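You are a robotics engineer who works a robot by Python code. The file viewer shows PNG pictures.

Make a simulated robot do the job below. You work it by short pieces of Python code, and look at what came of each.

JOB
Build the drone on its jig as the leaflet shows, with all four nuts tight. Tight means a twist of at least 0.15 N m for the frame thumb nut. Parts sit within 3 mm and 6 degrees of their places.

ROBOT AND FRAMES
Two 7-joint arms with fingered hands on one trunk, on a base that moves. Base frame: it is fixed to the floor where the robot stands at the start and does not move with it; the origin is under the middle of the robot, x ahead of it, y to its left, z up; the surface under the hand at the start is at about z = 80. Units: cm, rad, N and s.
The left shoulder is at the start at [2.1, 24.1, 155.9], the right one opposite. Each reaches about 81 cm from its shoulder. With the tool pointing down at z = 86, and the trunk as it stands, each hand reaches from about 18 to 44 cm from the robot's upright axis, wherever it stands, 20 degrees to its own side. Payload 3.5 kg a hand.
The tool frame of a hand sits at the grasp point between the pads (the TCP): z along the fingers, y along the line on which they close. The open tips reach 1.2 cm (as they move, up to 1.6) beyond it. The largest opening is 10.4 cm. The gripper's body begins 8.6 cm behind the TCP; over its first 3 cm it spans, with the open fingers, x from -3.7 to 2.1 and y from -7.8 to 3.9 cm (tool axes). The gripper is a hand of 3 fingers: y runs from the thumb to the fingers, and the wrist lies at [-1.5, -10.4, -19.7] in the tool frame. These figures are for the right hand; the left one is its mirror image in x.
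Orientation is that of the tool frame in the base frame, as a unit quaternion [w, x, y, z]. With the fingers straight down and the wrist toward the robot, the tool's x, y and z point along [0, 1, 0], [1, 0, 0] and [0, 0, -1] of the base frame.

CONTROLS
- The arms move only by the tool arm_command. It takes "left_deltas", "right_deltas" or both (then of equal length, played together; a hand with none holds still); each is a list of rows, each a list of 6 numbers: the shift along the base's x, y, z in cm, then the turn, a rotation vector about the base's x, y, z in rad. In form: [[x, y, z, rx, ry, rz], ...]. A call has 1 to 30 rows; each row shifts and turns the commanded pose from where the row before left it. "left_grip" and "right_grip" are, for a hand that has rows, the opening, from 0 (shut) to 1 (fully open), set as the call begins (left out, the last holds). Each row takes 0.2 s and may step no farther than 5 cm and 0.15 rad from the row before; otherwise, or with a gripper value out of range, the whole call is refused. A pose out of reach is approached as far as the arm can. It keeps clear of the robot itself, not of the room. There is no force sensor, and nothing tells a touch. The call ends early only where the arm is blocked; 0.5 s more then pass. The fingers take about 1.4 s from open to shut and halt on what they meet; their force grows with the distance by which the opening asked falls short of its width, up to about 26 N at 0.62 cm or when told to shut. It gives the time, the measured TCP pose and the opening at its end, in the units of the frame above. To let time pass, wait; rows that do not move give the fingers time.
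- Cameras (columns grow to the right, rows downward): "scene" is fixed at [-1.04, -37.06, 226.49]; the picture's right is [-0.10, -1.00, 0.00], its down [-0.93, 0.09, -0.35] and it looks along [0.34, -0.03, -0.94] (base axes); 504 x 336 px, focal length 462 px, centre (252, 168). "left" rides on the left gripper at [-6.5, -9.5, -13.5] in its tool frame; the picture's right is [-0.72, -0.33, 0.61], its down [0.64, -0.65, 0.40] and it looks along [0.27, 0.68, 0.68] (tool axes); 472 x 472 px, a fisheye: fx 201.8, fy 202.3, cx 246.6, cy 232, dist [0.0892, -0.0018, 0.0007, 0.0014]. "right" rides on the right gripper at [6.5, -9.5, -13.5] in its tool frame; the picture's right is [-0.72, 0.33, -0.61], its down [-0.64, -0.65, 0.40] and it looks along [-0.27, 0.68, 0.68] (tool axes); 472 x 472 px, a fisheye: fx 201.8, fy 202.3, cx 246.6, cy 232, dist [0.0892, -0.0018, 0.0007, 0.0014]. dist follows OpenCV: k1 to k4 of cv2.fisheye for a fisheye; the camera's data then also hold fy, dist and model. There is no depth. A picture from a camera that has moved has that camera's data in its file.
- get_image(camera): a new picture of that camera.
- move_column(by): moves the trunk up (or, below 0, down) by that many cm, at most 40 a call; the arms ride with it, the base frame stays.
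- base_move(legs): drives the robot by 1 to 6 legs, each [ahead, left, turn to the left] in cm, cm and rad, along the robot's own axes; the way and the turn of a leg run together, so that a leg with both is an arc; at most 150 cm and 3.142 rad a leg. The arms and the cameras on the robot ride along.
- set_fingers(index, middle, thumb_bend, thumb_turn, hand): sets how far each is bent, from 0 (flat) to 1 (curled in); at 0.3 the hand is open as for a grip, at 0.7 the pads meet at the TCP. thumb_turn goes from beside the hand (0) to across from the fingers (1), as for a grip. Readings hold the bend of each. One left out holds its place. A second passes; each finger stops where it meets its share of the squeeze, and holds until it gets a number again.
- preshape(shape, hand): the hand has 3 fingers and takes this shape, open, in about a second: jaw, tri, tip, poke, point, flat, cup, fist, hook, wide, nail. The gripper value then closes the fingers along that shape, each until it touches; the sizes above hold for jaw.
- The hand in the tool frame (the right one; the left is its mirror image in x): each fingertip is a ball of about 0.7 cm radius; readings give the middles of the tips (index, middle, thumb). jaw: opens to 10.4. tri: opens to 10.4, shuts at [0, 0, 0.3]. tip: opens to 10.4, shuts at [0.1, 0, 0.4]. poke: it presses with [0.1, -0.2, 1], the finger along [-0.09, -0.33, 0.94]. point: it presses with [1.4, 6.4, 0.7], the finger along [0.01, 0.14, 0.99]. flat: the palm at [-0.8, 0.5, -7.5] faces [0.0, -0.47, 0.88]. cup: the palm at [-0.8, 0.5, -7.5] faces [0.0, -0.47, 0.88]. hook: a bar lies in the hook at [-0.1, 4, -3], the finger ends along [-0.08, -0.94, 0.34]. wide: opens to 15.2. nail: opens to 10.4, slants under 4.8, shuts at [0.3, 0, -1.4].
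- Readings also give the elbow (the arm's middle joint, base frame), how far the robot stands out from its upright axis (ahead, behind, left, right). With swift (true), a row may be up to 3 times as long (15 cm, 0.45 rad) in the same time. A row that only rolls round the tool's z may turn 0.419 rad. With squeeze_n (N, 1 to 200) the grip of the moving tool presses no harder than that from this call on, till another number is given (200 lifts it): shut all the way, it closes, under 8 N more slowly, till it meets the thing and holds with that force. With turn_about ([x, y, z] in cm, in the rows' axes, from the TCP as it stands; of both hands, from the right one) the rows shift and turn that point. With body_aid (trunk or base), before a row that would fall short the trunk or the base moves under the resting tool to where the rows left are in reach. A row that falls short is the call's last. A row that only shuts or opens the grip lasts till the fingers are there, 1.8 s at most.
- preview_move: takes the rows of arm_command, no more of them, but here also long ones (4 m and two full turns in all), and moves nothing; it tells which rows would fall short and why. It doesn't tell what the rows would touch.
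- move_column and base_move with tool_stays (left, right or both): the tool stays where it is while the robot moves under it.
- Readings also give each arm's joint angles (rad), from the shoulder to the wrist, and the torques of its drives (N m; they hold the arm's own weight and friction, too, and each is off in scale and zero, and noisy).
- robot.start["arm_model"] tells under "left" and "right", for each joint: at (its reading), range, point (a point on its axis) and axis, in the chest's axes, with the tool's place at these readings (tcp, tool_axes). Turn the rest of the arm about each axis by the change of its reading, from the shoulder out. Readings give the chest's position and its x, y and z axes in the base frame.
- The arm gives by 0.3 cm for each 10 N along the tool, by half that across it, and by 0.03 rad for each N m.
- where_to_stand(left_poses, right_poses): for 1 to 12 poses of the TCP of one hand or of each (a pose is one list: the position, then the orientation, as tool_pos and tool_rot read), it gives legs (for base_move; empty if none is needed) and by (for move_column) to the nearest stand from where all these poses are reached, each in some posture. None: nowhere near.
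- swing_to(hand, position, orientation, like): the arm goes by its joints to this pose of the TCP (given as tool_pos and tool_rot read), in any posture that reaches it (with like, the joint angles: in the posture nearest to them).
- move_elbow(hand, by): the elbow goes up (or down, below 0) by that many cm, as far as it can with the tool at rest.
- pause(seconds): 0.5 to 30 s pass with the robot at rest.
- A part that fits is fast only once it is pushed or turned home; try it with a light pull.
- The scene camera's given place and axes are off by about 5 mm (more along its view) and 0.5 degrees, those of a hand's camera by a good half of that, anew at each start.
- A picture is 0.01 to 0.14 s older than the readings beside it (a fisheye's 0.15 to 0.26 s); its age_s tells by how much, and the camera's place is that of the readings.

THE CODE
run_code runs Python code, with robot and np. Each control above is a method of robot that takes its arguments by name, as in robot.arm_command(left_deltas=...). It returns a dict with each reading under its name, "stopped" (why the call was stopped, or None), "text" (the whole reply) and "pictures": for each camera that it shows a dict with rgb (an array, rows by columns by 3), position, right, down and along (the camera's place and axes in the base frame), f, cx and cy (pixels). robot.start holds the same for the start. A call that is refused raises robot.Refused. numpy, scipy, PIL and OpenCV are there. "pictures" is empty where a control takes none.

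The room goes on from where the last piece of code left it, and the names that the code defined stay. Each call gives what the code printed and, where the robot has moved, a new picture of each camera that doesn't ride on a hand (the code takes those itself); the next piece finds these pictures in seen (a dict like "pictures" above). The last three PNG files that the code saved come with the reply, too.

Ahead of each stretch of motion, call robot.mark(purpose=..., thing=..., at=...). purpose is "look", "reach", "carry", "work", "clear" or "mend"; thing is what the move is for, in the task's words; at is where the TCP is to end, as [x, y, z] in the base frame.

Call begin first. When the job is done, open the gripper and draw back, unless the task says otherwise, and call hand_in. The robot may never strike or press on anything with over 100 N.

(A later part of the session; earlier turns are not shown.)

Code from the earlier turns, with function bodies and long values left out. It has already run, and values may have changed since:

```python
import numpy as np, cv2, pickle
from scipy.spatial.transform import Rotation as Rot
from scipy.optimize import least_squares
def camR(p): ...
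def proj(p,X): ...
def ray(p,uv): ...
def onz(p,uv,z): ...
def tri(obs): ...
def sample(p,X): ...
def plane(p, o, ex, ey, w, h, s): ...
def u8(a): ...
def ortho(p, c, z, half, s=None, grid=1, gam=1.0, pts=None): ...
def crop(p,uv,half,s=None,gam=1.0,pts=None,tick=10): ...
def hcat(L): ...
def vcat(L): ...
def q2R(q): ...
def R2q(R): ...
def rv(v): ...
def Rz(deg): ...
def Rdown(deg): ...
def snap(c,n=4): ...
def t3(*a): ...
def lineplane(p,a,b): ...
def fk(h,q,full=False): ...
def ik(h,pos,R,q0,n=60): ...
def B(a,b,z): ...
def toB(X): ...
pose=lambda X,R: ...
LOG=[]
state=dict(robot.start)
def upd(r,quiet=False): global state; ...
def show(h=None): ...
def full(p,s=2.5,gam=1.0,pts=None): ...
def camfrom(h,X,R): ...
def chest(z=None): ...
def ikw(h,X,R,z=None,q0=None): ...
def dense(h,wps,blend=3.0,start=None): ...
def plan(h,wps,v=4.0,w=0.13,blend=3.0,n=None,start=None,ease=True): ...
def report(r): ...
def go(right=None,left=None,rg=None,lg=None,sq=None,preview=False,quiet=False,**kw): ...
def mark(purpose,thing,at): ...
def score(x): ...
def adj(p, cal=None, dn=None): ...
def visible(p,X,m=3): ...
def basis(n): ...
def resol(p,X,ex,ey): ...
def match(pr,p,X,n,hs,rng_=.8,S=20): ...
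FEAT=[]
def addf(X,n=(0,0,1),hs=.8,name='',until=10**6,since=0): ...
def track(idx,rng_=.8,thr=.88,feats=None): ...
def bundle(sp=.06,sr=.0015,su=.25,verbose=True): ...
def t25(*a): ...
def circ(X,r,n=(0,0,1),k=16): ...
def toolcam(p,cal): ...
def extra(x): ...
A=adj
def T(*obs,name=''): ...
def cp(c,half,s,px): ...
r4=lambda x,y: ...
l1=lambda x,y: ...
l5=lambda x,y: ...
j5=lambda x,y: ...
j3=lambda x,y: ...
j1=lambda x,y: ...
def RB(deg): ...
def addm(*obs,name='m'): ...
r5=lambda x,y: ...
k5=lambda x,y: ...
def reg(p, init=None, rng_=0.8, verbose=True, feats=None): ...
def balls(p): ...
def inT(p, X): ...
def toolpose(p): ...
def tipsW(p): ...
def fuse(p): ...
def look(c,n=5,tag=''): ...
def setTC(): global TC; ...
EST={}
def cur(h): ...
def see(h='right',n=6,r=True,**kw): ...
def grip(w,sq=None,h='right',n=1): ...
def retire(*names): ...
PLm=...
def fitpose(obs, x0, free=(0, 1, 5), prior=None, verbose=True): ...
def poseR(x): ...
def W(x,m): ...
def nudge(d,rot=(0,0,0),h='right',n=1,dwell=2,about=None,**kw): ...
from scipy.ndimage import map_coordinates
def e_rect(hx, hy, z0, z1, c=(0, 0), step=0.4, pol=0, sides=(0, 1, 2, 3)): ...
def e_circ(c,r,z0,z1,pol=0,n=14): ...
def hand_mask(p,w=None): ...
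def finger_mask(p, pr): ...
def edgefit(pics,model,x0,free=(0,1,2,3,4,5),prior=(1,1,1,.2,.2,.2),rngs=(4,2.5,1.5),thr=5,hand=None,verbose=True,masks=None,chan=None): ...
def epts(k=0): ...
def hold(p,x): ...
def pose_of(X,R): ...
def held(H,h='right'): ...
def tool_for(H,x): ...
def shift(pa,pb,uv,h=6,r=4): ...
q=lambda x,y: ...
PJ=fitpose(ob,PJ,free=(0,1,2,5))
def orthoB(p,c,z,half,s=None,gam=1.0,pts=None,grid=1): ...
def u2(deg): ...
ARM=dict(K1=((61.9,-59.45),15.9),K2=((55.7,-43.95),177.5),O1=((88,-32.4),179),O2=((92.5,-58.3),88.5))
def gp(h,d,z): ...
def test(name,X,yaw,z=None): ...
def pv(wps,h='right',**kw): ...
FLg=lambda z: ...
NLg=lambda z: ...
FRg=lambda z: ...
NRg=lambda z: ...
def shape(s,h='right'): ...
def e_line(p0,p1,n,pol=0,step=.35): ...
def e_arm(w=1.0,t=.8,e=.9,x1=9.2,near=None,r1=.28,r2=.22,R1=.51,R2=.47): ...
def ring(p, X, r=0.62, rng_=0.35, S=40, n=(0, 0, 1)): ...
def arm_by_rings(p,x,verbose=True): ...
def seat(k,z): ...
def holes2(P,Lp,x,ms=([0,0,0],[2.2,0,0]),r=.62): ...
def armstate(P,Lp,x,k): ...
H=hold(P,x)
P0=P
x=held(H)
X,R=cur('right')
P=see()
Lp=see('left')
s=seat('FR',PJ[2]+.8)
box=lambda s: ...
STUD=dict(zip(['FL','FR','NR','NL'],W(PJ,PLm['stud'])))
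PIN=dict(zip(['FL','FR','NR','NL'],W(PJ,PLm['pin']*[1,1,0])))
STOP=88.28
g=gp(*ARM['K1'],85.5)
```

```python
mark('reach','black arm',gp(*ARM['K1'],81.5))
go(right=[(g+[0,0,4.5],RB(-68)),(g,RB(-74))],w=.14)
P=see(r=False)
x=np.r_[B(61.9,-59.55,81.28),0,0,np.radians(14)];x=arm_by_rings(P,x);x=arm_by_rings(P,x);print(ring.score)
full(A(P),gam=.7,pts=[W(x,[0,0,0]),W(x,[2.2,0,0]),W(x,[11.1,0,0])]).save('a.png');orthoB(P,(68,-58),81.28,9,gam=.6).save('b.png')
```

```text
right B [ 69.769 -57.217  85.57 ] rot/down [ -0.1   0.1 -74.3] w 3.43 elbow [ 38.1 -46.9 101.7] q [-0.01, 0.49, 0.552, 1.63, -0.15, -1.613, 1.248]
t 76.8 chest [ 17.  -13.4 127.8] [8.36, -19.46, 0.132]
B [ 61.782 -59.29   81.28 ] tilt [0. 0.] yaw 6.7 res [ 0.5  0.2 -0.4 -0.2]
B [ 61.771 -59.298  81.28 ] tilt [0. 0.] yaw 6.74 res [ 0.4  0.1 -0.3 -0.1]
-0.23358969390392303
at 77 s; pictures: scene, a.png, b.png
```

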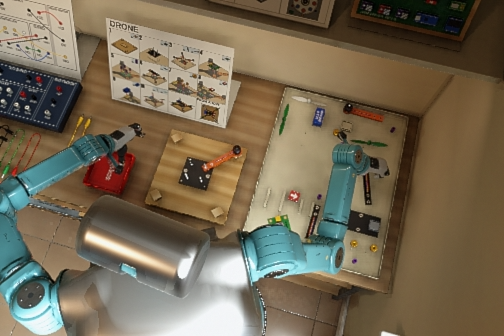

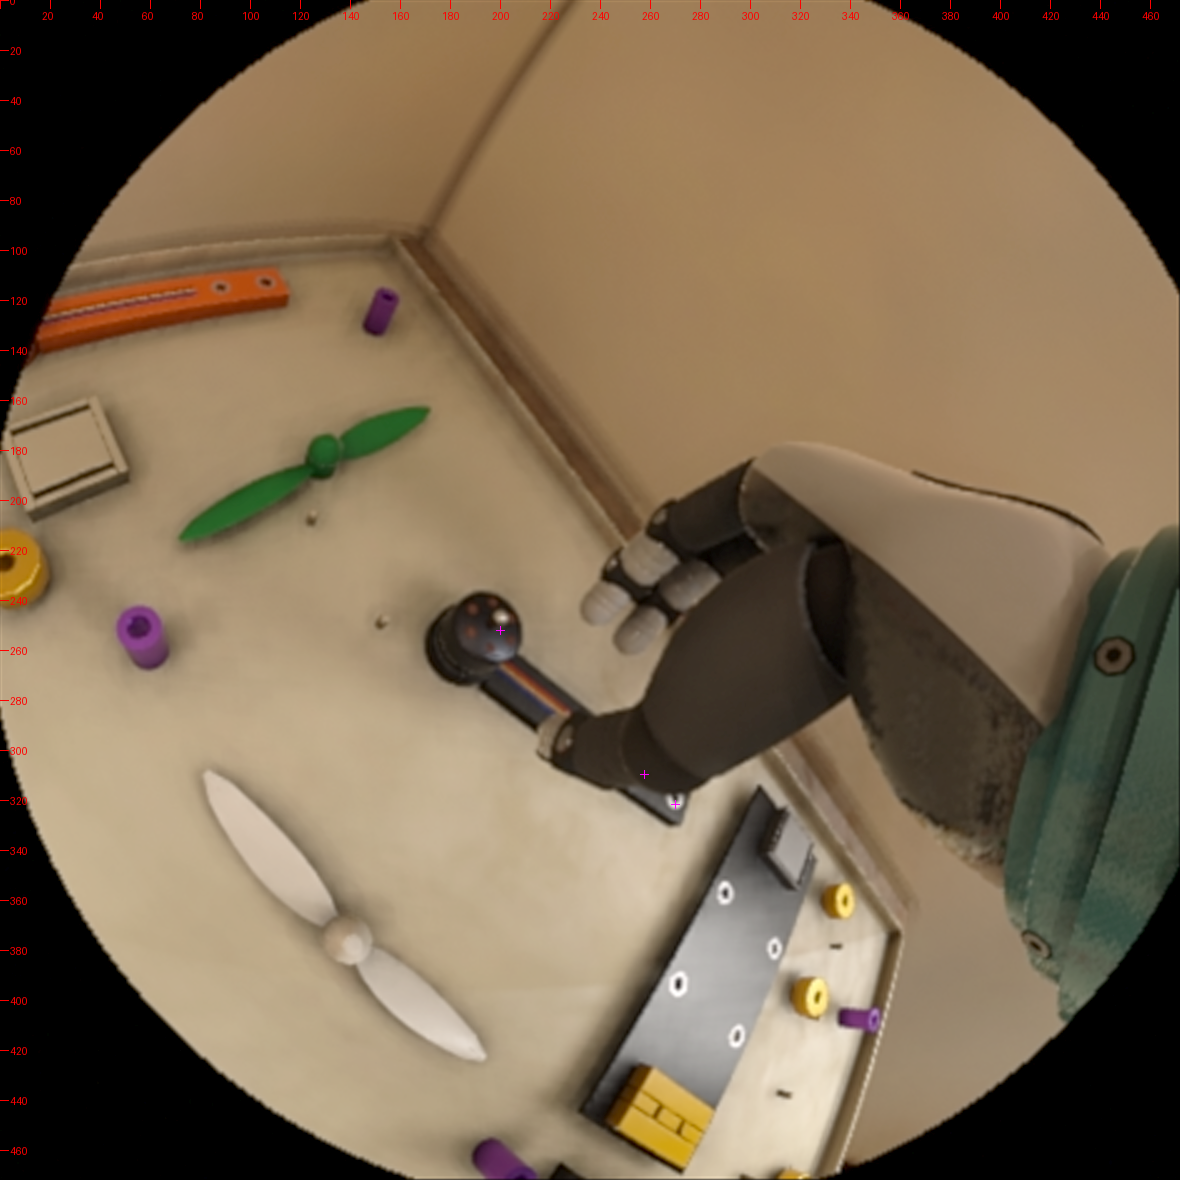

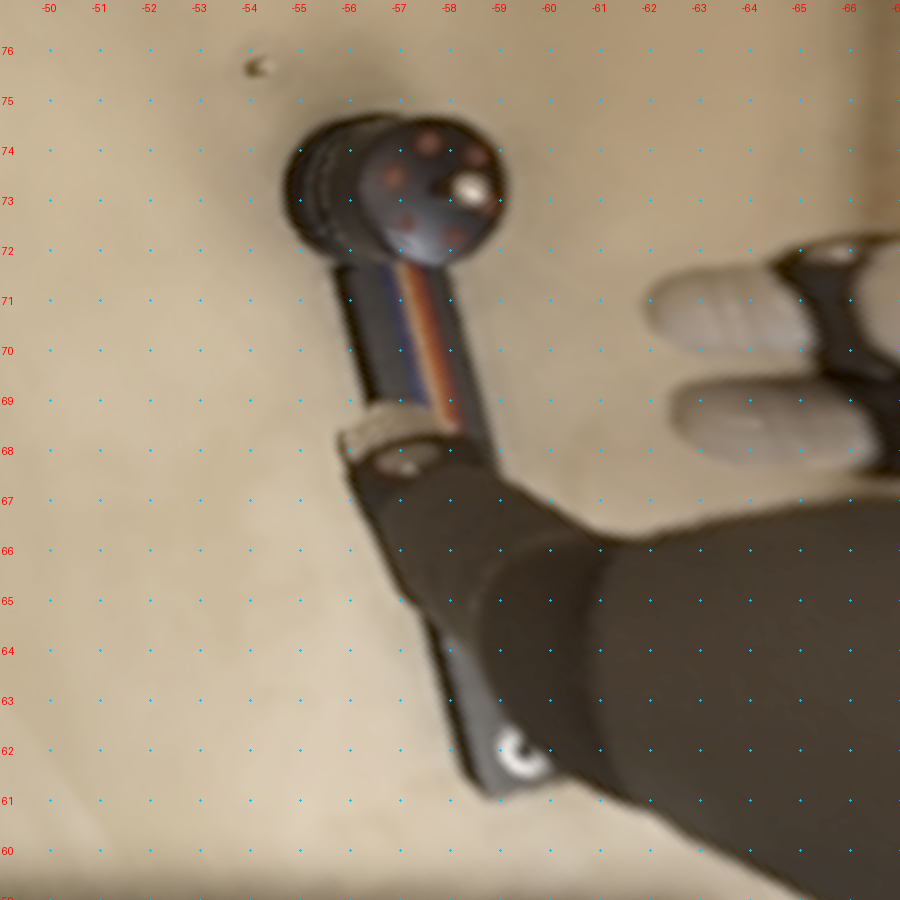

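```python
RK1=P;GD=8.45
M_ARMK=e_rect(5.2,.99,-.8,0,c=(4.3,0),sides=(1,2,3),step=.35,pol=1)+[m for m in e_circ((11.45,0),1.6,-.8,0,1,24) if m[2][0]>-.5]
x=np.r_[B(62.0,-59.45,81.28),0,0,np.radians(14.2)]
x1=edgefit([P],e_rect(5.2,.99,-.8,0,c=(4.3,0),sides=(1,2,3),step=.25,pol=1),x,free=(0,1,5),prior=(.15,.15,1,1,1,.03),rngs=(2,1.5),masks=[finger_mask(P,P)])
g=W(x1,[GD,0,0]);g[2]=81.45;yaw=np.degrees(x1[5])-90
go(right=[(g+[0,0,2.5],RB(yaw)),(g,RB(yaw))],v=1.5,blend=1,dwell=1)
grip(0,6)
P0=see(r=False);print(toB(cur('right')[0]))
mark('carry','black arm',NLg(84.6))
nudge([0,0,3.2],n=4,dwell=1)
P=see(r=False);print(state['right_width'],state['right_fingertips'])
hcat([crop(A(P0),(250,275),75,gam=.7),crop(A(P),(250,275),75,gam=.7)]).save('a.png')
```

```text
B [ 62.058 -59.466  81.28 ] tilt [0. 0.] yaw 14.61 n [24] med 0.11
right B [ 70.361 -57.365  81.68 ] rot/down [  0.    0.  -75.4] w 3.45 elbow [ 38.4 -46.1 101. ] q [0.024, 0.468, 0.52, 1.484, -0.19, -1.494, 1.3]
t 78.1 chest [ 17.  -13.4 127.8] [8.36, -19.46, 0.132]
width 1.67 [[0.95, 1.52, 0.51], [-0.86, 1.57, 0.39], [-0.04, -2.22, 0.39]] [0.63, 0.63, 0.62, 1.0] t 78.9
[ 70.288 -57.151  81.63 ]
1.11 [[0.82, 1.21, 0.5], [-0.89, 1.19, 0.38], [0.02, -1.81, 0.48]]
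at 80 s; pictures: scene, a.png
```

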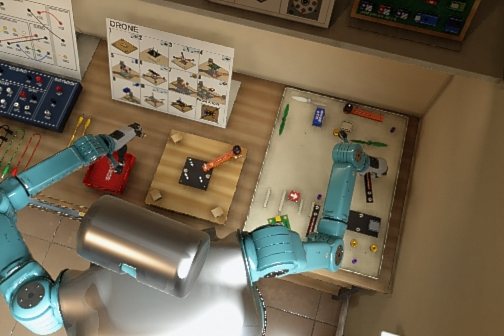

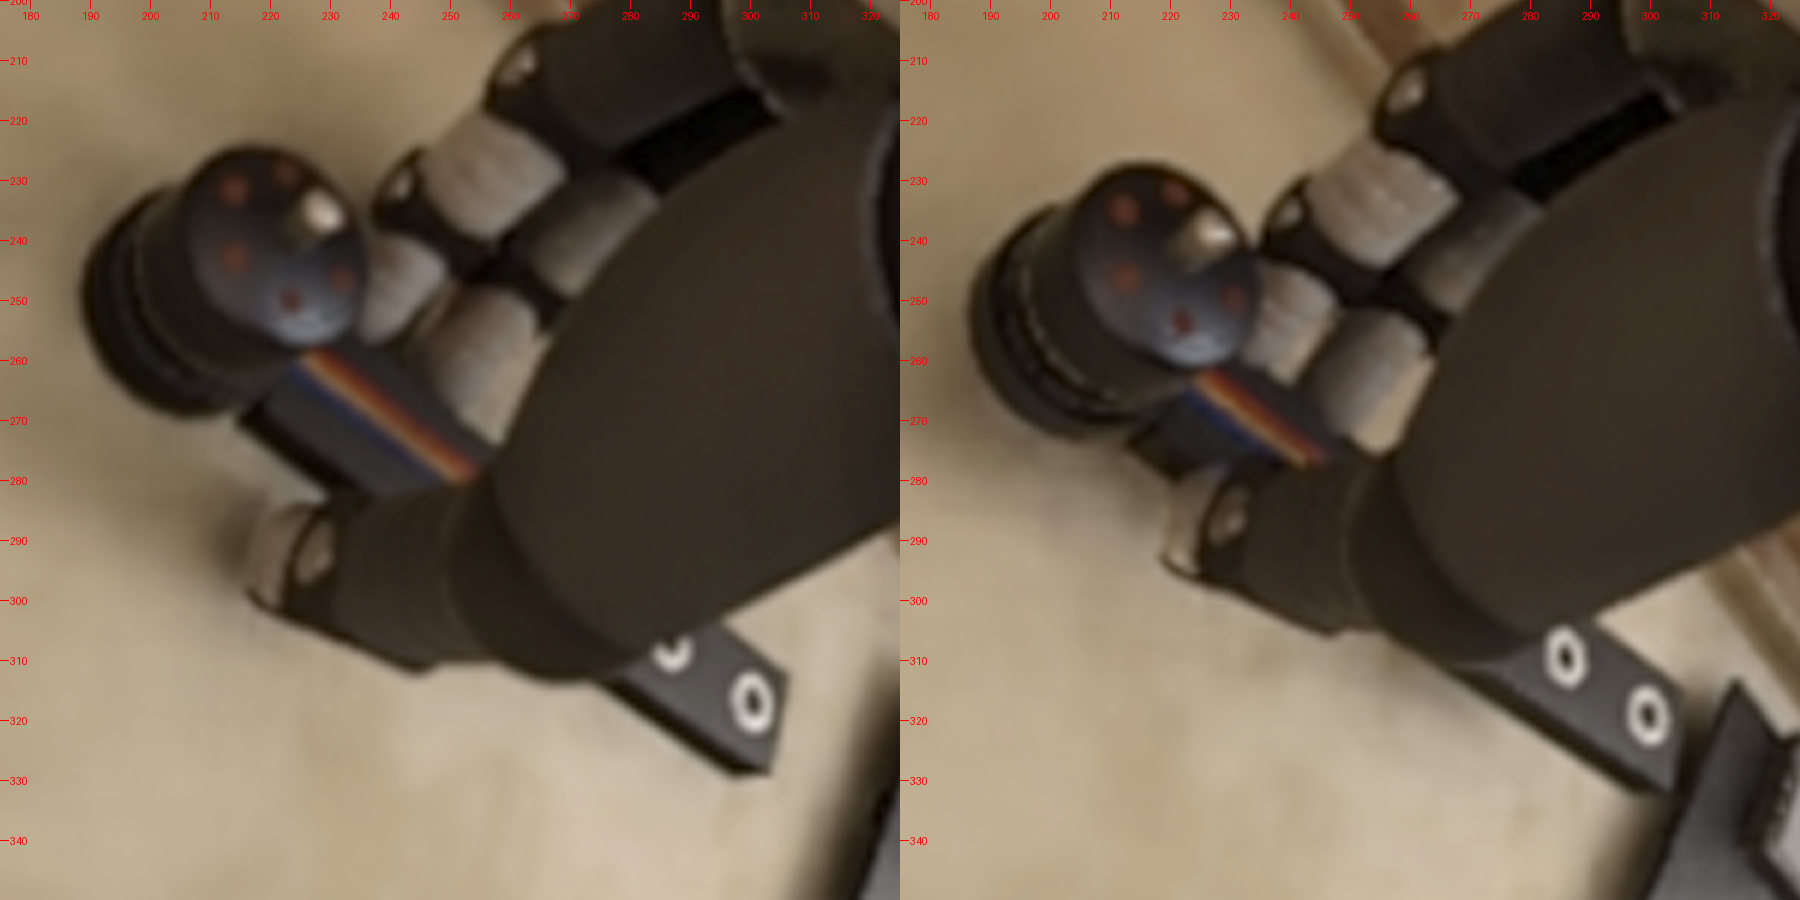

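```python
X,R=cur('right');x=x1.copy();x[2]=X[2]-.36
x=fitpose([(P,[0,0,0],(299.7,319.3)),(P,[2.2,0,0],(286,309.6))],x);x=arm_by_rings(P,x)
x=edgefit([P],M_ARMK+e_circ((0,0),.51,0,0,-1,16)+e_circ((2.2,0),.47,0,0,-1,16),x,free=(0,1,5),rngs=(2,1.5),masks=[finger_mask(P,P)])
H=hold(P,x);print(H[0],np.degrees(Rot.from_matrix(H[1]).as_rotvec()));P0=P
Xg,Rg=tool_for(H,seat('NL',89.6));print(toB(Xg),np.degrees(Rot.from_matrix(Rg@RB(45).T).as_rotvec()))
wp=[(X+[0,0,6.5],Rz(12)@R),(B(53,-8,92),RB(30)),(Xg+[0,0,1.8],Rg),(Xg,Rg)]
pv(wp)
```

```text
B [ 61.835 -59.406  84.305] tilt [0. 0.] yaw 15.74 res [ 0.  0. -0. -0.]
B [ 61.84  -59.41   84.305] tilt [0. 0.] yaw 15.82 res [ 0.  0. -0. -0.]
B [ 61.975 -59.337  84.305] tilt [0. 0.] yaw 15.6 n [17] med 0.06
[-8.612 -0.123  0.368] [179.963  -1.469  -0.08 ]
[47.968  5.242 89.96 ] [-0.059  0.008 -1.314]
every row is in reach
at 80 s; pictures: scene
```

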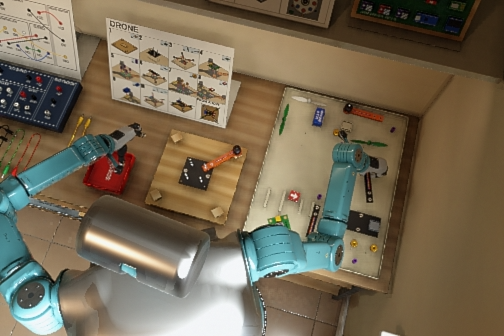

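```python
go(right=wp,v=3.5,w=.14,blend=4)
P=see();Lp=see('left');print(state['right_width'],[shift(P0,P,u,4) for u in[(299.7,319.3),(286,309.6),(214,238)]])
x=held(H);ax=[STUD['NL']+[0,0,z] for z in(0,2,4.7,6.0)]
hcat([crop(A(P),(270,320),55,pts=ax+[W(x,[0,0,0]),W(x,[2.2,0,0])],gam=.7),crop(A(Lp),(405,135),60,pts=ax+[W(x,[0,0,0]),W(x,[2.2,0,0])],gam=.7)]).save('a.png')
```

```text
right B [47.77   5.226 89.93 ] rot/down [ 0.1  0.1 43.7] w 1.12 elbow [ 39.6 -28.9  98.9] q [0.372, 0.087, -0.916, 1.96, -0.112, -1.56, 0.67]
t 85.4 chest [ 17.1 -13.4 127.7] [8.36, -19.46, 0.132]
reg 54 19 med 0.05 [ 0.071 -0.032  0.003] [-0.071 -0.134  0.061]
reg 55 42 med 0.03 [-0.039  0.018 -0.018] [ 0.001 -0.064 -0.05 ]
1.12 [array([-1.23, -1.38]), array([-0.91, -0.79]), array([-0.37,  1.06])]
at 85 s; pictures: scene, a.png
```

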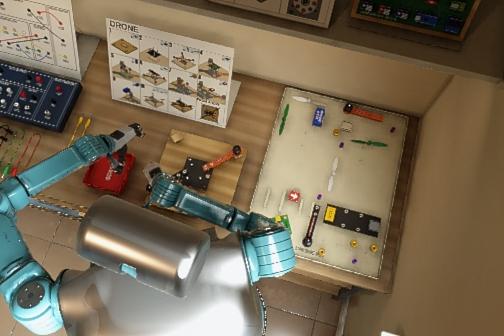

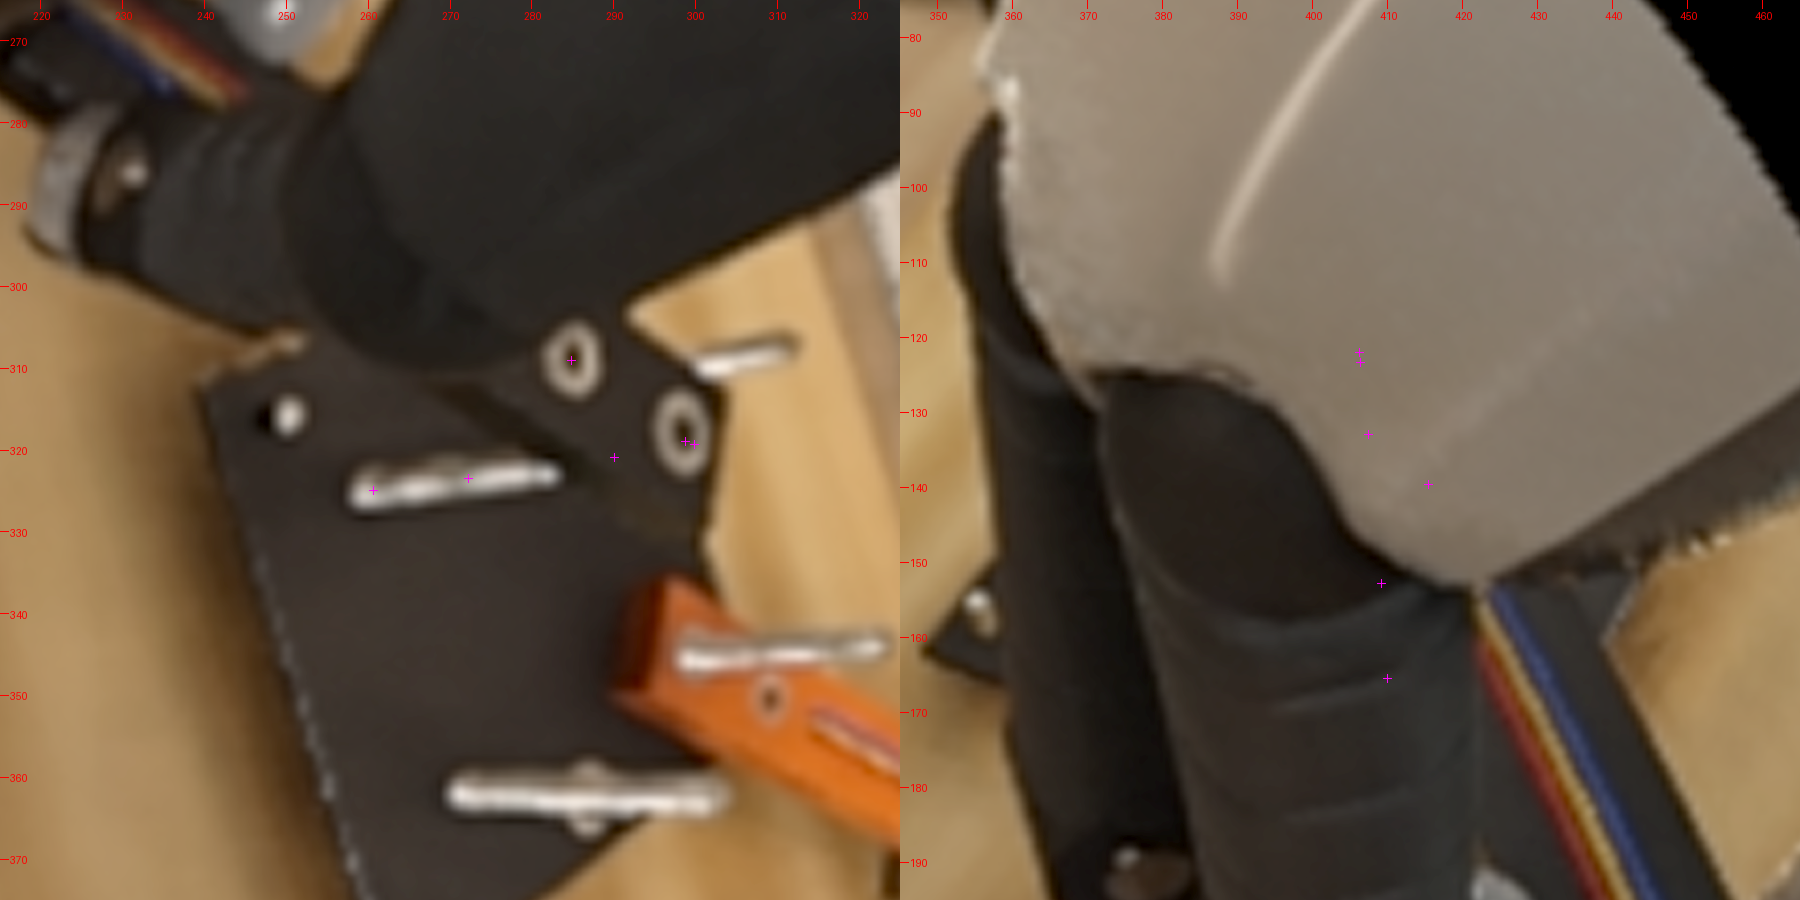

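```python
hcat([crop(A(Lp),(390,215),85,gam=.65,pts=[W(x,[11.45,0,z]) for z in(0,2.0,2.8)]+[W(x,[s,y,0]) for s in(3.3,5,7,9) for y in(-1,1)]),crop(A(P),(250,280),70,gam=.6,pts=[W(x,[11.45,0,z]) for z in(0,2.0,2.8)]+[W(x,[s,y,0]) for s in(-.9,3.3,7,9) for y in(-1,1)])]).save('a.png')
a=A(P)
for m in([0,0,0],[11.45,0,2]):
    Y=W(x,m);print(m,[((proj(a,Y+.1*poseR(x)[:,k])-proj(a,Y))*10).round(1).tolist() for k in range(3)])
print([shift(P0,P,u,4,3) for u in[(212,235),(221,232),(212.5,246.5),(222,253.5),(231,249.5),(227,239),(226,264),(242,275)]])
```

```text
[0, 0, 0] [[-6.0, -4.2], [-1.7, 8.9], [7.7, -1.3]]
[11.45, 0, 2] [[-10.5, -8.5], [-5.4, 9.7], [7.3, -5.1]]
[array([-0.32,  1.18]), array([-0.1 ,  0.51]), array([-1.47, -0.03]), array([-1.93, -0.91]), array([-0.67,  1.04]), array([-0.3 ,  1.28]), array([0.07, 0.7 ]), array([-0.67, -0.01])]
at 85 s; pictures: a.png
```

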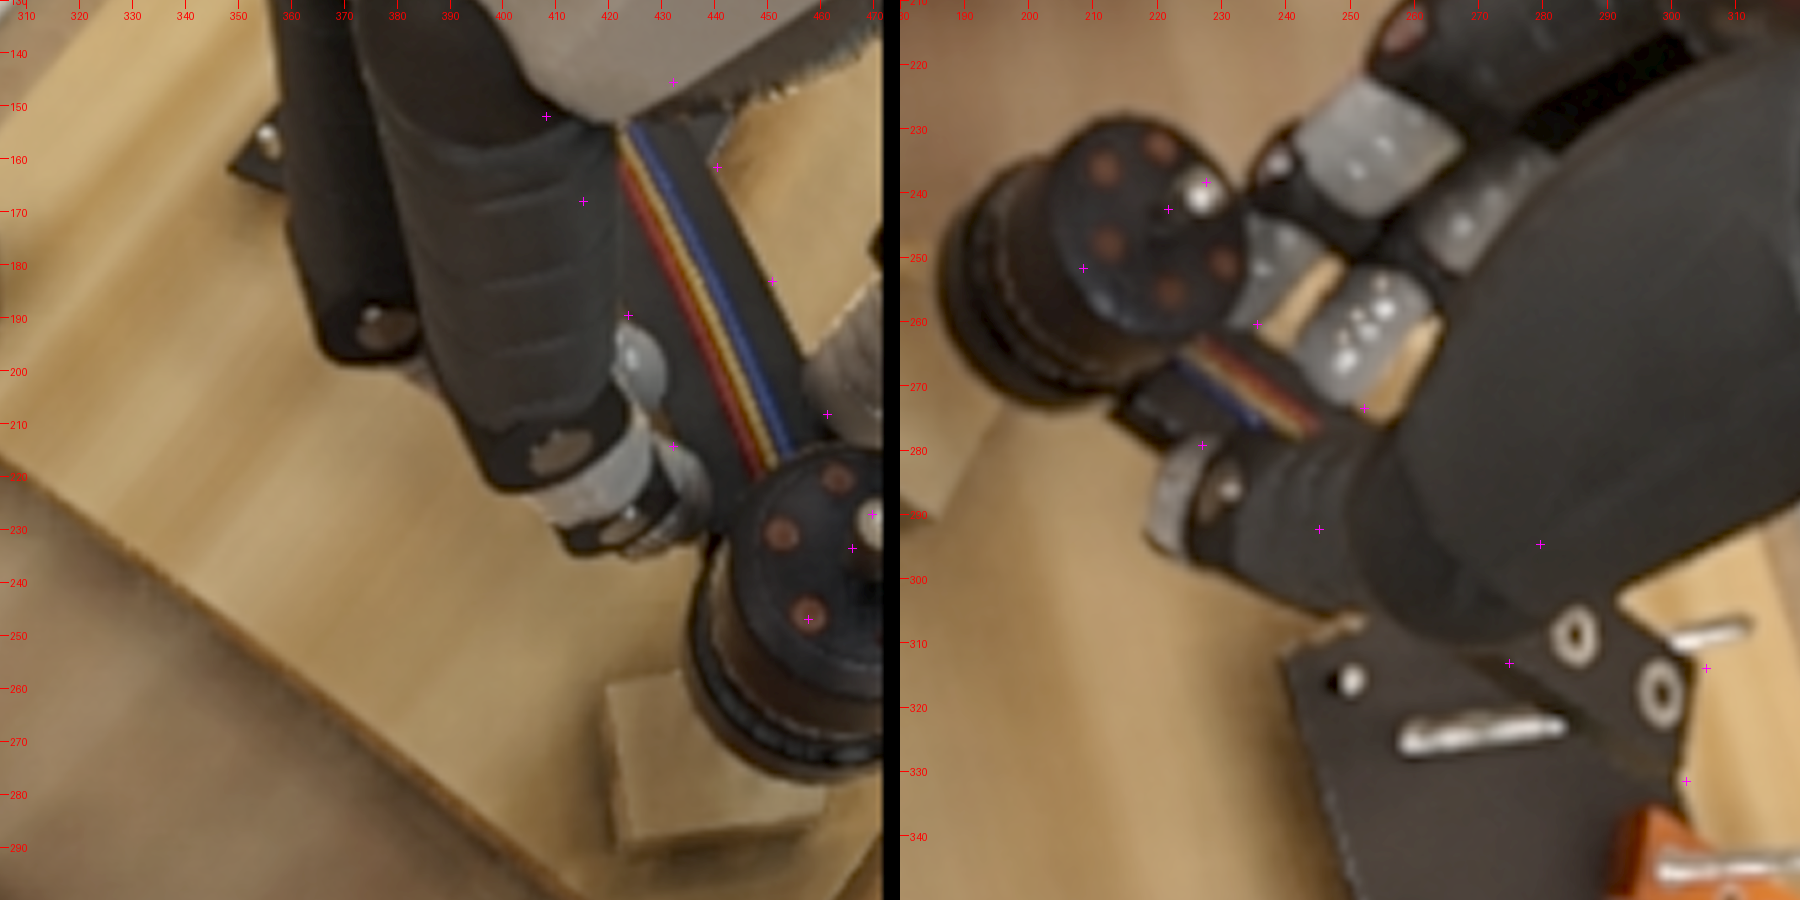

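```python
def blob(p,uv,r=3.2,chan=(1,0,-1)):
    uv=np.array(uv,float);im=p['rgb']@np.array(chan,float)
    for _ in range(6):
        g=np.stack(np.meshgrid(np.arange(-r,r+.01,.25),np.arange(-r,r+.01,.25)),-1);g=g[np.linalg.norm(g,axis=-1)<=r];v=map_coordinates(im,[uv[1]+g[:,1],uv[0]+g[:,0]],order=1);w=np.maximum(0,v-(.6*v.min()+.4*v.max()));uv=uv+(g*w[:,None]).sum(0)/w.sum()
    return uv
DOT=lambda k,L,h,r=.88:np.array([L+r*np.cos(k*np.pi/3),r*np.sin(k*np.pi/3),h])
def armfit(pts,dots,egrp,x0,Lp_=(11.5,.08),hp_=(1.75,.15)):
    PP={id(o[0]):adj(o[0]) for o in pts+dots}
    def res(v):
        x=v[:6];R=poseR(x);r=[proj(PP[id(p)],x[:3]+R@np.array(m,float))-uv for p,m,uv in pts]+[proj(PP[id(p)],x[:3]+R@DOT(k,*v[6:9]))-uv for p,k,uv in dots]
        return np.concatenate([np.ravel(r)]+[.4*((proj(a,x[:3]+Pm@R.T)-U)*N).sum(1) for a,Pm,U,N in egrp]+[.3*np.array([(v[6]-Lp_[0])/Lp_[1],(v[7]-hp_[0])/hp_[1],(v[8]-.88)/.05]),.3*(x[3:5]-x0[3:5])/.06])
    s=least_squares(res,np.r_[x0,Lp_[0],hp_[0],.88],loss='soft_l1',f_scale=.4);x=s.x[:6];sd=.3*np.sqrt(np.diag(np.linalg.inv(s.jac.T@s.jac)))
    R=poseR(x);print('B',toB(x[:3]),'sd',sd[:3].round(2),'pitch(motor up) %.1f roll %.1f dir %.1f'%(np.degrees(R[2,0]),np.degrees(R[2,1]),np.degrees(x[5])),s.x[6:],'res',res(s.x)[:2*len(pts+dots)].round(1));return x
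dR=[(P,k,blob(P,u)) for k,u in((0,(211.7,236)),(5,(220.7,232.7)),(3,(230.3,250.8)),(2,(222,255.2)),(1,(212.4,248.1)))]
dL=[(Lp,k,blob(Lp,u,4)) for k,u in((3,(463,220.3)),(4,(452.3,230.7)),(5,(457.5,246)))]
pts=[(P,m,ring(P,onz(A(P),u,x[2]))) for m,u in(([0,0,0],(298.5,318)),([2.2,0,0],(285.1,308.8)))]
x1=armfit(pts,dR+dL,[],x)
edgefit([Lp],e_line([4.2,.99,0],[7.2,.99,0],[0,1,0],1,.2),x1,free=(0,),prior=(.001,)*6,rngs=(2.5,));gL=edgefit.last
x2=armfit(pts,dR+dL,gL,x1);print('off stud',toB(x2[:3]-STUD['NL']))
crop(A(P),(280,335),40,pts=[W(PJ,s+[0,0,h]) for s in PLm['stud'] for h in (0,.8,4.7)]+[W(x2,[s,y,z]) for s in(-.9,) for y in(-1,1) for z in(0,-.8)]+[W(PJ,PLm['pin'][3]),W(PJ,PLm['corner'][3]*1.01)],gam=.55).save('a.png')
```

```text
B [53.934 -0.919 89.363] sd [0.1  0.06 0.1 ] pitch(motor up) 2.2 roll 5.3 dir 137.0 [11.62   1.707  0.892] res [-0.1  0.  -0.  -0.2 -0.7 -0.2 -3.8  5.3 -0.7 -0.2 -0.1 -0.3 -0.2 -0.4 -0.1 -1.4 -0.1 -0.7 -0.  -0.8]
B [53.934 -0.919 89.363] tilt [-2.36  5.25] yaw 137.03 n [2] med 1.55
B [53.967 -0.923 89.333] sd [0.08 0.06 0.09] pitch(motor up) 2.3 roll 5.8 dir 137.2 [11.653  1.711  0.893] res [-0.1  0.  -0.  -0.2 -0.8 -0.2 -3.9  5.4 -0.7 -0.2 -0.  -0.3 -0.2 -0.4 -0.1 -1.3 -0.1 -0.6  0.  -0.7]
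off stud [0.139 0.148 5.763]
at 85 s; pictures: a.png
```

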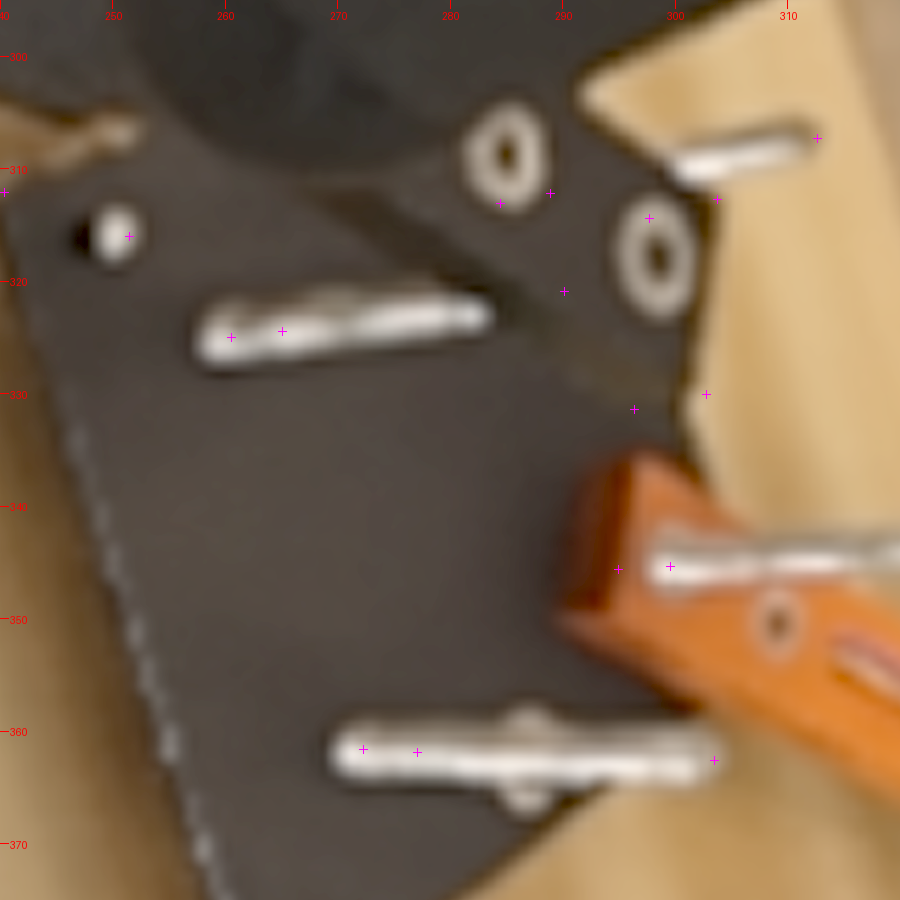

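```python
def reg_local(p,obs,w=.25):
    F=[f for f in FEAT if p['i'] in f['obs'] and 'ref' in f]
    X=np.array([f['X'] for f in F]).reshape(-1,3);U=np.array([f['obs'][p['i']] for f in F]).reshape(-1,2);X2=np.array([o[0] for o in obs]);U2=np.array([o[1] for o in obs])
    s=least_squares(lambda d:np.r_[((proj(adj(p,dn=d),X)-U)/.6).ravel(),((proj(adj(p,dn=d),X2)-U2)/w).ravel(),d[:3]/.12,d[3:]/.004],p.get('dn',np.zeros(6)),loss='soft_l1',f_scale=2)
    p['dn']=s.x;print('local',s.x[:3],np.degrees(s.x[3:]),(proj(adj(p),X2)-U2).round(1).tolist());EST[p['cam']]=(state['time_s'],*toolpose(p))
TOP=lambda k:np.r_[STUD[k][:2],STOP]
FRring=B(60.17,-7.45,84.38)
loc=[(TOP('NR'),(302.3,362.2)),(TOP('FL'),(311.2,307.5)),(PIN['NL']+[0,0,.62],(250.2,315.8)),(FRring,ring(P,onz(A(P),(309,350.4),84.38),r=.55)),(STUD['NL'],(259.9,324.9)),(STUD['NR'],(271.6,361.6))]
print([(proj(A(P),X)-np.array(u)).round(1).tolist() for X,u in loc])
reg_local(P,loc)
F=LOG[52];xf=x1.copy();xf[2:5]=[81.28,0,0];xf[:2]=B(62,-59.45,0)[:2];xf[5]=np.radians(14.5)
dF=[(F,k,blob(F,u,2.6)) for k,u in((0,(214,231.5)),(5,(222.5,228.7)),(3,(232,246.7)),(2,(223.5,250.3)),(1,(214,243)))]
rF=ring(F,onz(A(F),(300.5,317),81.28));hF=onz(A(F),rF,81.28)
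for hm in(1.6,1.7,1.8):
    D=np.array([onz(A(F),u,81.28+hm) for _,k,u in dF]);c=(D[0]+D[2])/2*.5+(D[1]+D[3])/2*.5;print(hm,toB(c),np.linalg.norm((c-hF)[:2]),np.linalg.norm(D-c,axis=1),inT(F,c),inT(F,hF))
dR=[(P,k,blob(P,u,2.6)) for k,u in((0,(211.7,236)),(3,(230.3,250.8)),(2,(222,255.2)),(1,(212.4,248.1)))]
x0=x.copy();x2=armfit(pts,dR+dL,[],x0);print('off stud',toB(x2[:3]-STUD['NL']),'in tool',inT(P,x2[:3]),inT(P,W(x2,[8.5,0,0])),inT(P,W(x2,[11.55,0,1.72])))
```

```text
[[1.3, 0.4], [1.6, -0.2], [0.6, 0.3], [-0.1, 0.0], [0.7, 0.1], [0.7, 0.0]]
local [ 0.068 -0.067  0.138] [-0.032  0.047  0.116] [[0.2, 0.3], [0.8, -0.2], [-0.2, 0.2], [-0.7, -0.1], [0.0, -0.1], [-0.1, -0.2]]
1.6 [ 73.109 -56.904  82.88 ] 11.571382025144537 [0.898 1.289 0.951 1.026 1.035] [ 2.792  0.473 -1.248] [-8.777  0.17   0.339]
1.7 [ 73.114 -56.818  82.98 ] 11.596280495001908 [0.89  1.278 0.943 1.018 1.027] [ 2.819  0.391 -1.348] [-8.777  0.17   0.339]
1.8 [ 73.119 -56.732  83.08 ] 11.62176395768885 [0.883 1.267 0.935 1.009 1.018] [ 2.846  0.309 -1.447] [-8.777  0.17   0.339]
B [53.905 -0.929 89.527] sd [0.09 0.05 0.09] pitch(motor up) 2.2 roll 12.6 dir 138.0 [11.578  1.614  0.893] res [ 0.  -0.  -0.1 -0.  -1.8  0.3 -1.6 -0.  -0.1 -0.6 -0.3 -0.6 -0.2 -1.8 -0.2 -0.2  0.1 -0.4]
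off stud [0.077 0.143 5.957] in tool [-8.619  0.019  0.448] [-0.146 -0.584  0.14 ] [ 2.861 -0.419 -1.647]
at 85 s; pictures: none, as the robot has not moved
```

```python
print([(k,u.round(1).tolist()) for _,k,u in dR],[(k,u.round(1).tolist()) for _,k,u in dL],[(k,u.round(1).tolist()) for _,k,u in dF])
for ur,ul,nm in(((230.3,250.8),(463,220.3),'d3'),((220.7,232.7),(457.5,246),'d5'),((226.7,240.3),(470,228.3),'shaft')):
    Y=T((P,ur),(Lp,ul),name=nm);print('   tool',inT(P,Y))
hcat([crop(A(F),(222,243),24,s=12,gam=.6,tick=4),crop(A(P),(222,245),24,s=12,gam=.6,tick=4),crop(A(Lp),(455,238),24,s=12,gam=.6,tick=4)]).save('a.png')
```

```text
[(0, [211.9, 236.2]), (3, [230.5, 251.1]), (2, [222.1, 255.3]), (1, [212.5, 247.9])] [(3, [463.1, 220.3]), (4, [452.4, 230.8]), (5, [457.6, 246.1])] [(0, [214.0, 231.6]), (5, [224.6, 223.6]), (3, [232.1, 246.6]), (2, [223.4, 250.1]), (1, [214.1, 242.9])]
d3 [46.285  6.505 91.546] [[-1.2, -0.5], [-0.4, -1.7]]
   tool [ 2.024 -0.349 -1.555]
d5 [45.861  7.967 91.584] [[-1.2, -0.6], [-0.4, -1.9]]
   tool [ 3.373  0.356 -1.592]
shaft [45.746  7.098 92.197] [[-0.8, -0.4], [-0.3, -1.3]]
   tool [ 2.825 -0.329 -2.205]
at 85 s; pictures: a.png
```

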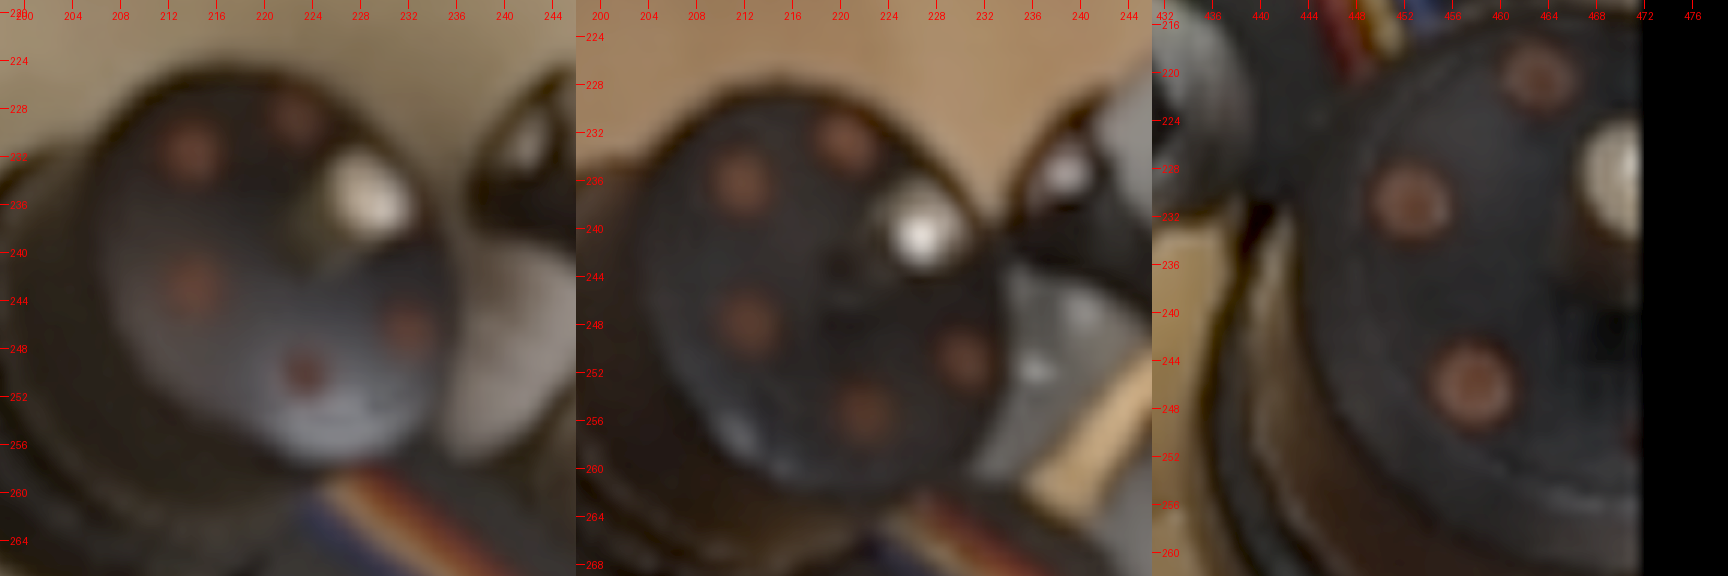

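```python
XL,RL=cur('left');t=XL+B(-2.0,-1.6,-3.6)
mark('look','black arm',t)
go(left=[(t,RL)],v=2)
Lp=see('left');P=see()
hcat([crop(A(Lp),(400,135),62,gam=.6,pts=[TOP(k) for k in TOP_K] if 0 else [TOP(k) for k in STUD]+[STUD['NL'],x2[:3]]),full(A(Lp),s=1.9,gam=.7)]).save('a.png')
```

```text
left B [54.702 15.91  86.36 ] rot/down [  0.1   0.3 -12. ] w 10.34 elbow [ 22.3  32.5 116.3] q [1.227, 0.569, -1.696, 1.599, 0.801, -0.681, 0.642]
t 86.8 chest [ 17.1 -13.4 127.7] [8.36, -19.46, 0.132]
reg 56 43 med 0.03 [ 0.056  0.034 -0.034] [-0.114 -0.075 -0.072]
reg 57 20 med 0.04 [ 0.084 -0.049 -0.009] [0.03  0.033 0.162]
at 87 s; pictures: scene, a.png
```

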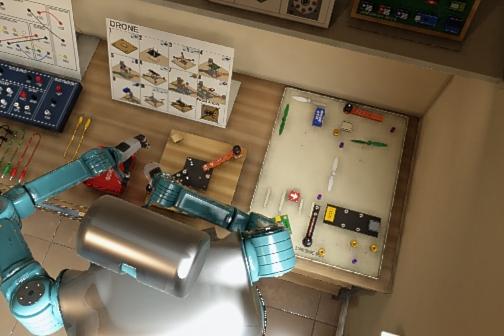

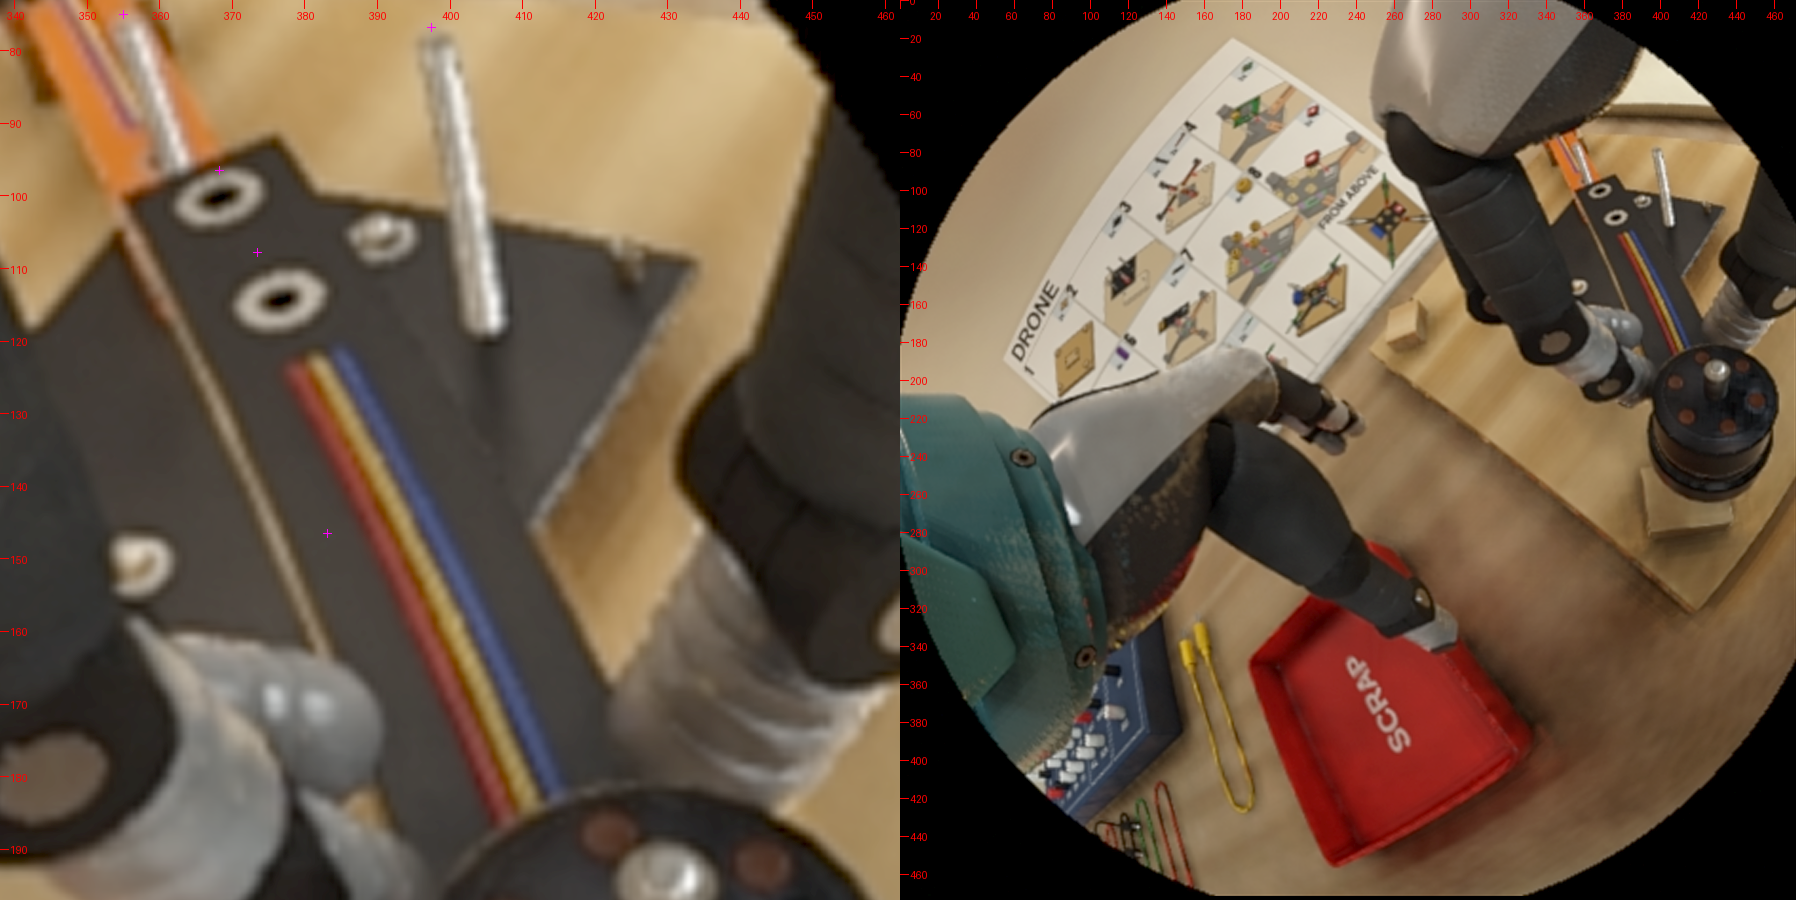

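```python
def rr(p,uv,z,r=.62): return ring(p,onz(A(p),uv,z),r)
h0=T((P,rr(P,(298.5,318),89.3)),(Lp,rr(Lp,(368,100),89.3)),name='hole0');h1=T((P,rr(P,(285.1,308.8),89.3)),(Lp,rr(Lp,(376.5,114.3),89.3)),name='hole1')
T((P,(302.3,362.2)),(Lp,(398,78.6)),name='NR tip');T((P,(271.6,361.6)),(Lp,(404.9,117.8)),name='NR base');print(toB(TOP('NR')))
T((P,(287,362)),(Lp,rr(Lp,(390.5,105.5),83.6)),name='plate ring R');print(toB(W(PJ,PLm['hole'][1])))
hcat([crop(A(Lp),(398,84),14,s=20,tick=2,pts=[TOP('NR')],gam=.7),crop(A(P),(296,361),14,s=20,tick=2,pts=[TOP('NR')],gam=.7),crop(A(Lp),(428,212),40,s=7,gam=.6)]).save('a.png')
```

```text
hole0 [54.081 -0.957 89.196] [[-0.7, 0.1], [-0.6, -0.7]]
hole1 [52.522  0.519 89.202] [[-0.9, 0.1], [-0.7, -1.0]]
NR tip [53.742 -5.79  88.17 ] [[-0.3, 0.0], [-0.2, -0.3]]
NR base [53.774 -5.854 83.44 ] [[-0.4, 0.0], [-0.2, -0.4]]
[53.796 -5.871 88.28 ]
plate ring R [55.949 -6.994 83.86 ] [[0.3, -0.0], [0.2, 0.3]]
[56.187 -7.287 83.57 ]
at 87 s; pictures: a.png
```

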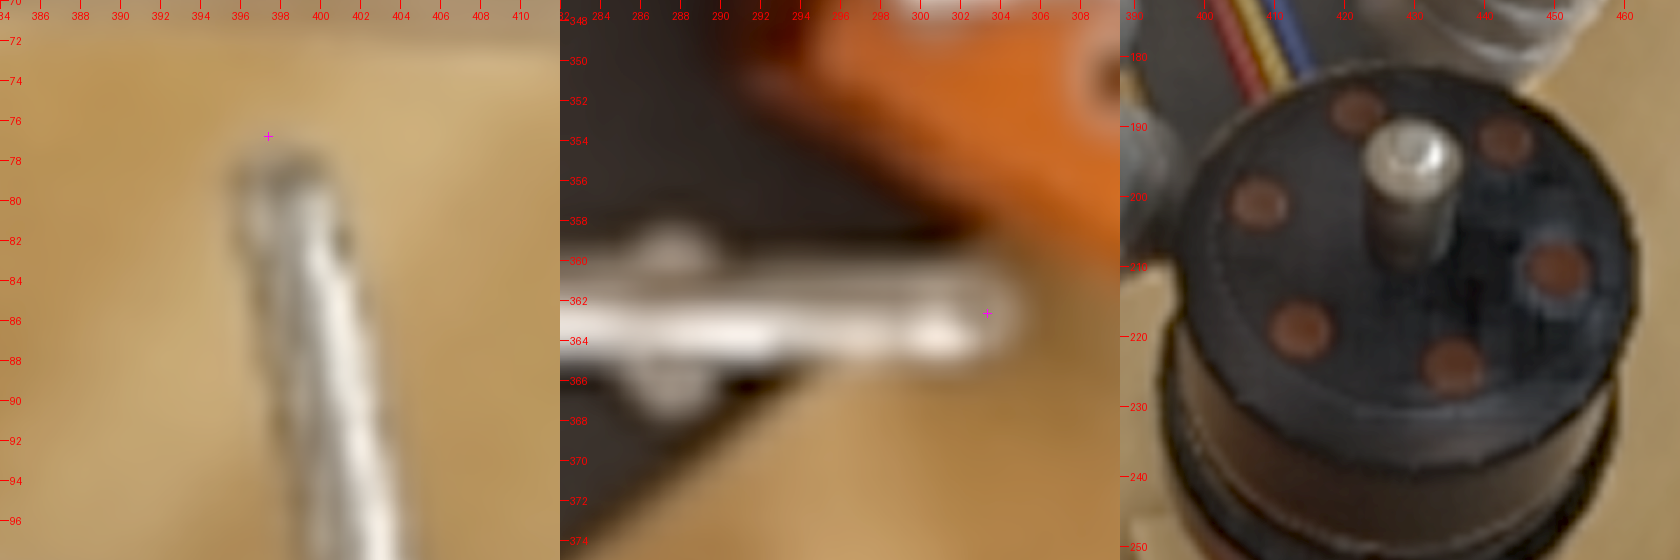

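```python
def dotsat(p,x,ks,L=11.55,h=1.75,r=None):
    a=adj(p);out=[]
    for k in ks:
        Y=W(x,DOT(k,L,h));u=proj(a,Y);rad=202/np.linalg.norm(Y-a['position'])*.2;out.append((p,k,blob(p,u,rad)))
    return out
dL=[(Lp,k,blob(Lp,u,4.5)) for k,u in((2,(442.7,192)),(4,(407.7,201)),(5,(414,219)),(0,(435.5,224)),(1,(450.3,210.5)))]
dR=[(P,k,blob(P,u,2.6)) for k,u in((0,(211.7,236)),(3,(230.3,250.8)),(2,(222,255.2)),(1,(212.4,248.1)))]
pts=[(P,[0,0,0],rr(P,(298.5,318),89.3)),(P,[2.2,0,0],rr(P,(285.1,308.8),89.3)),(Lp,[0,0,0],rr(Lp,(368,100),89.3)),(Lp,[2.2,0,0],rr(Lp,(376.5,114.3),89.3))]
x2=armfit(pts,dR+dL,[],x0);print('off stud',toB(x2[:3]-STUD['NL']),'in tool',inT(P,x2[:3]),inT(P,W(x2,[8.5,0,0])))
print([(k,u.round(1).tolist()) for _,k,u in dR])
```

```text
B [54.03  -0.934 89.171] sd [0.03 0.04 0.04] pitch(motor up) 1.3 roll 1.1 dir 136.5 [11.704  1.885  0.897] res [-1.3  0.1 -1.5 -0.3 -0.1 -0.3 -0.1 -0.5 -3.  -0.1 -2.8 -0.1 -2.9 -0.1 -3.1  0.  -0.3 -0.6 -0.  -0.1 -0.1 -0.2 -0.   0.  -0.1 -0.4]
off stud [0.203 0.137 5.601] in tool [-8.694  0.082  0.686] [-0.205 -0.317  0.511]
[(0, [211.8, 236.2]), (3, [230.4, 251.1]), (2, [222.1, 255.4]), (1, [212.4, 247.8])]
at 87 s; pictures: none, as the robot has not moved
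```

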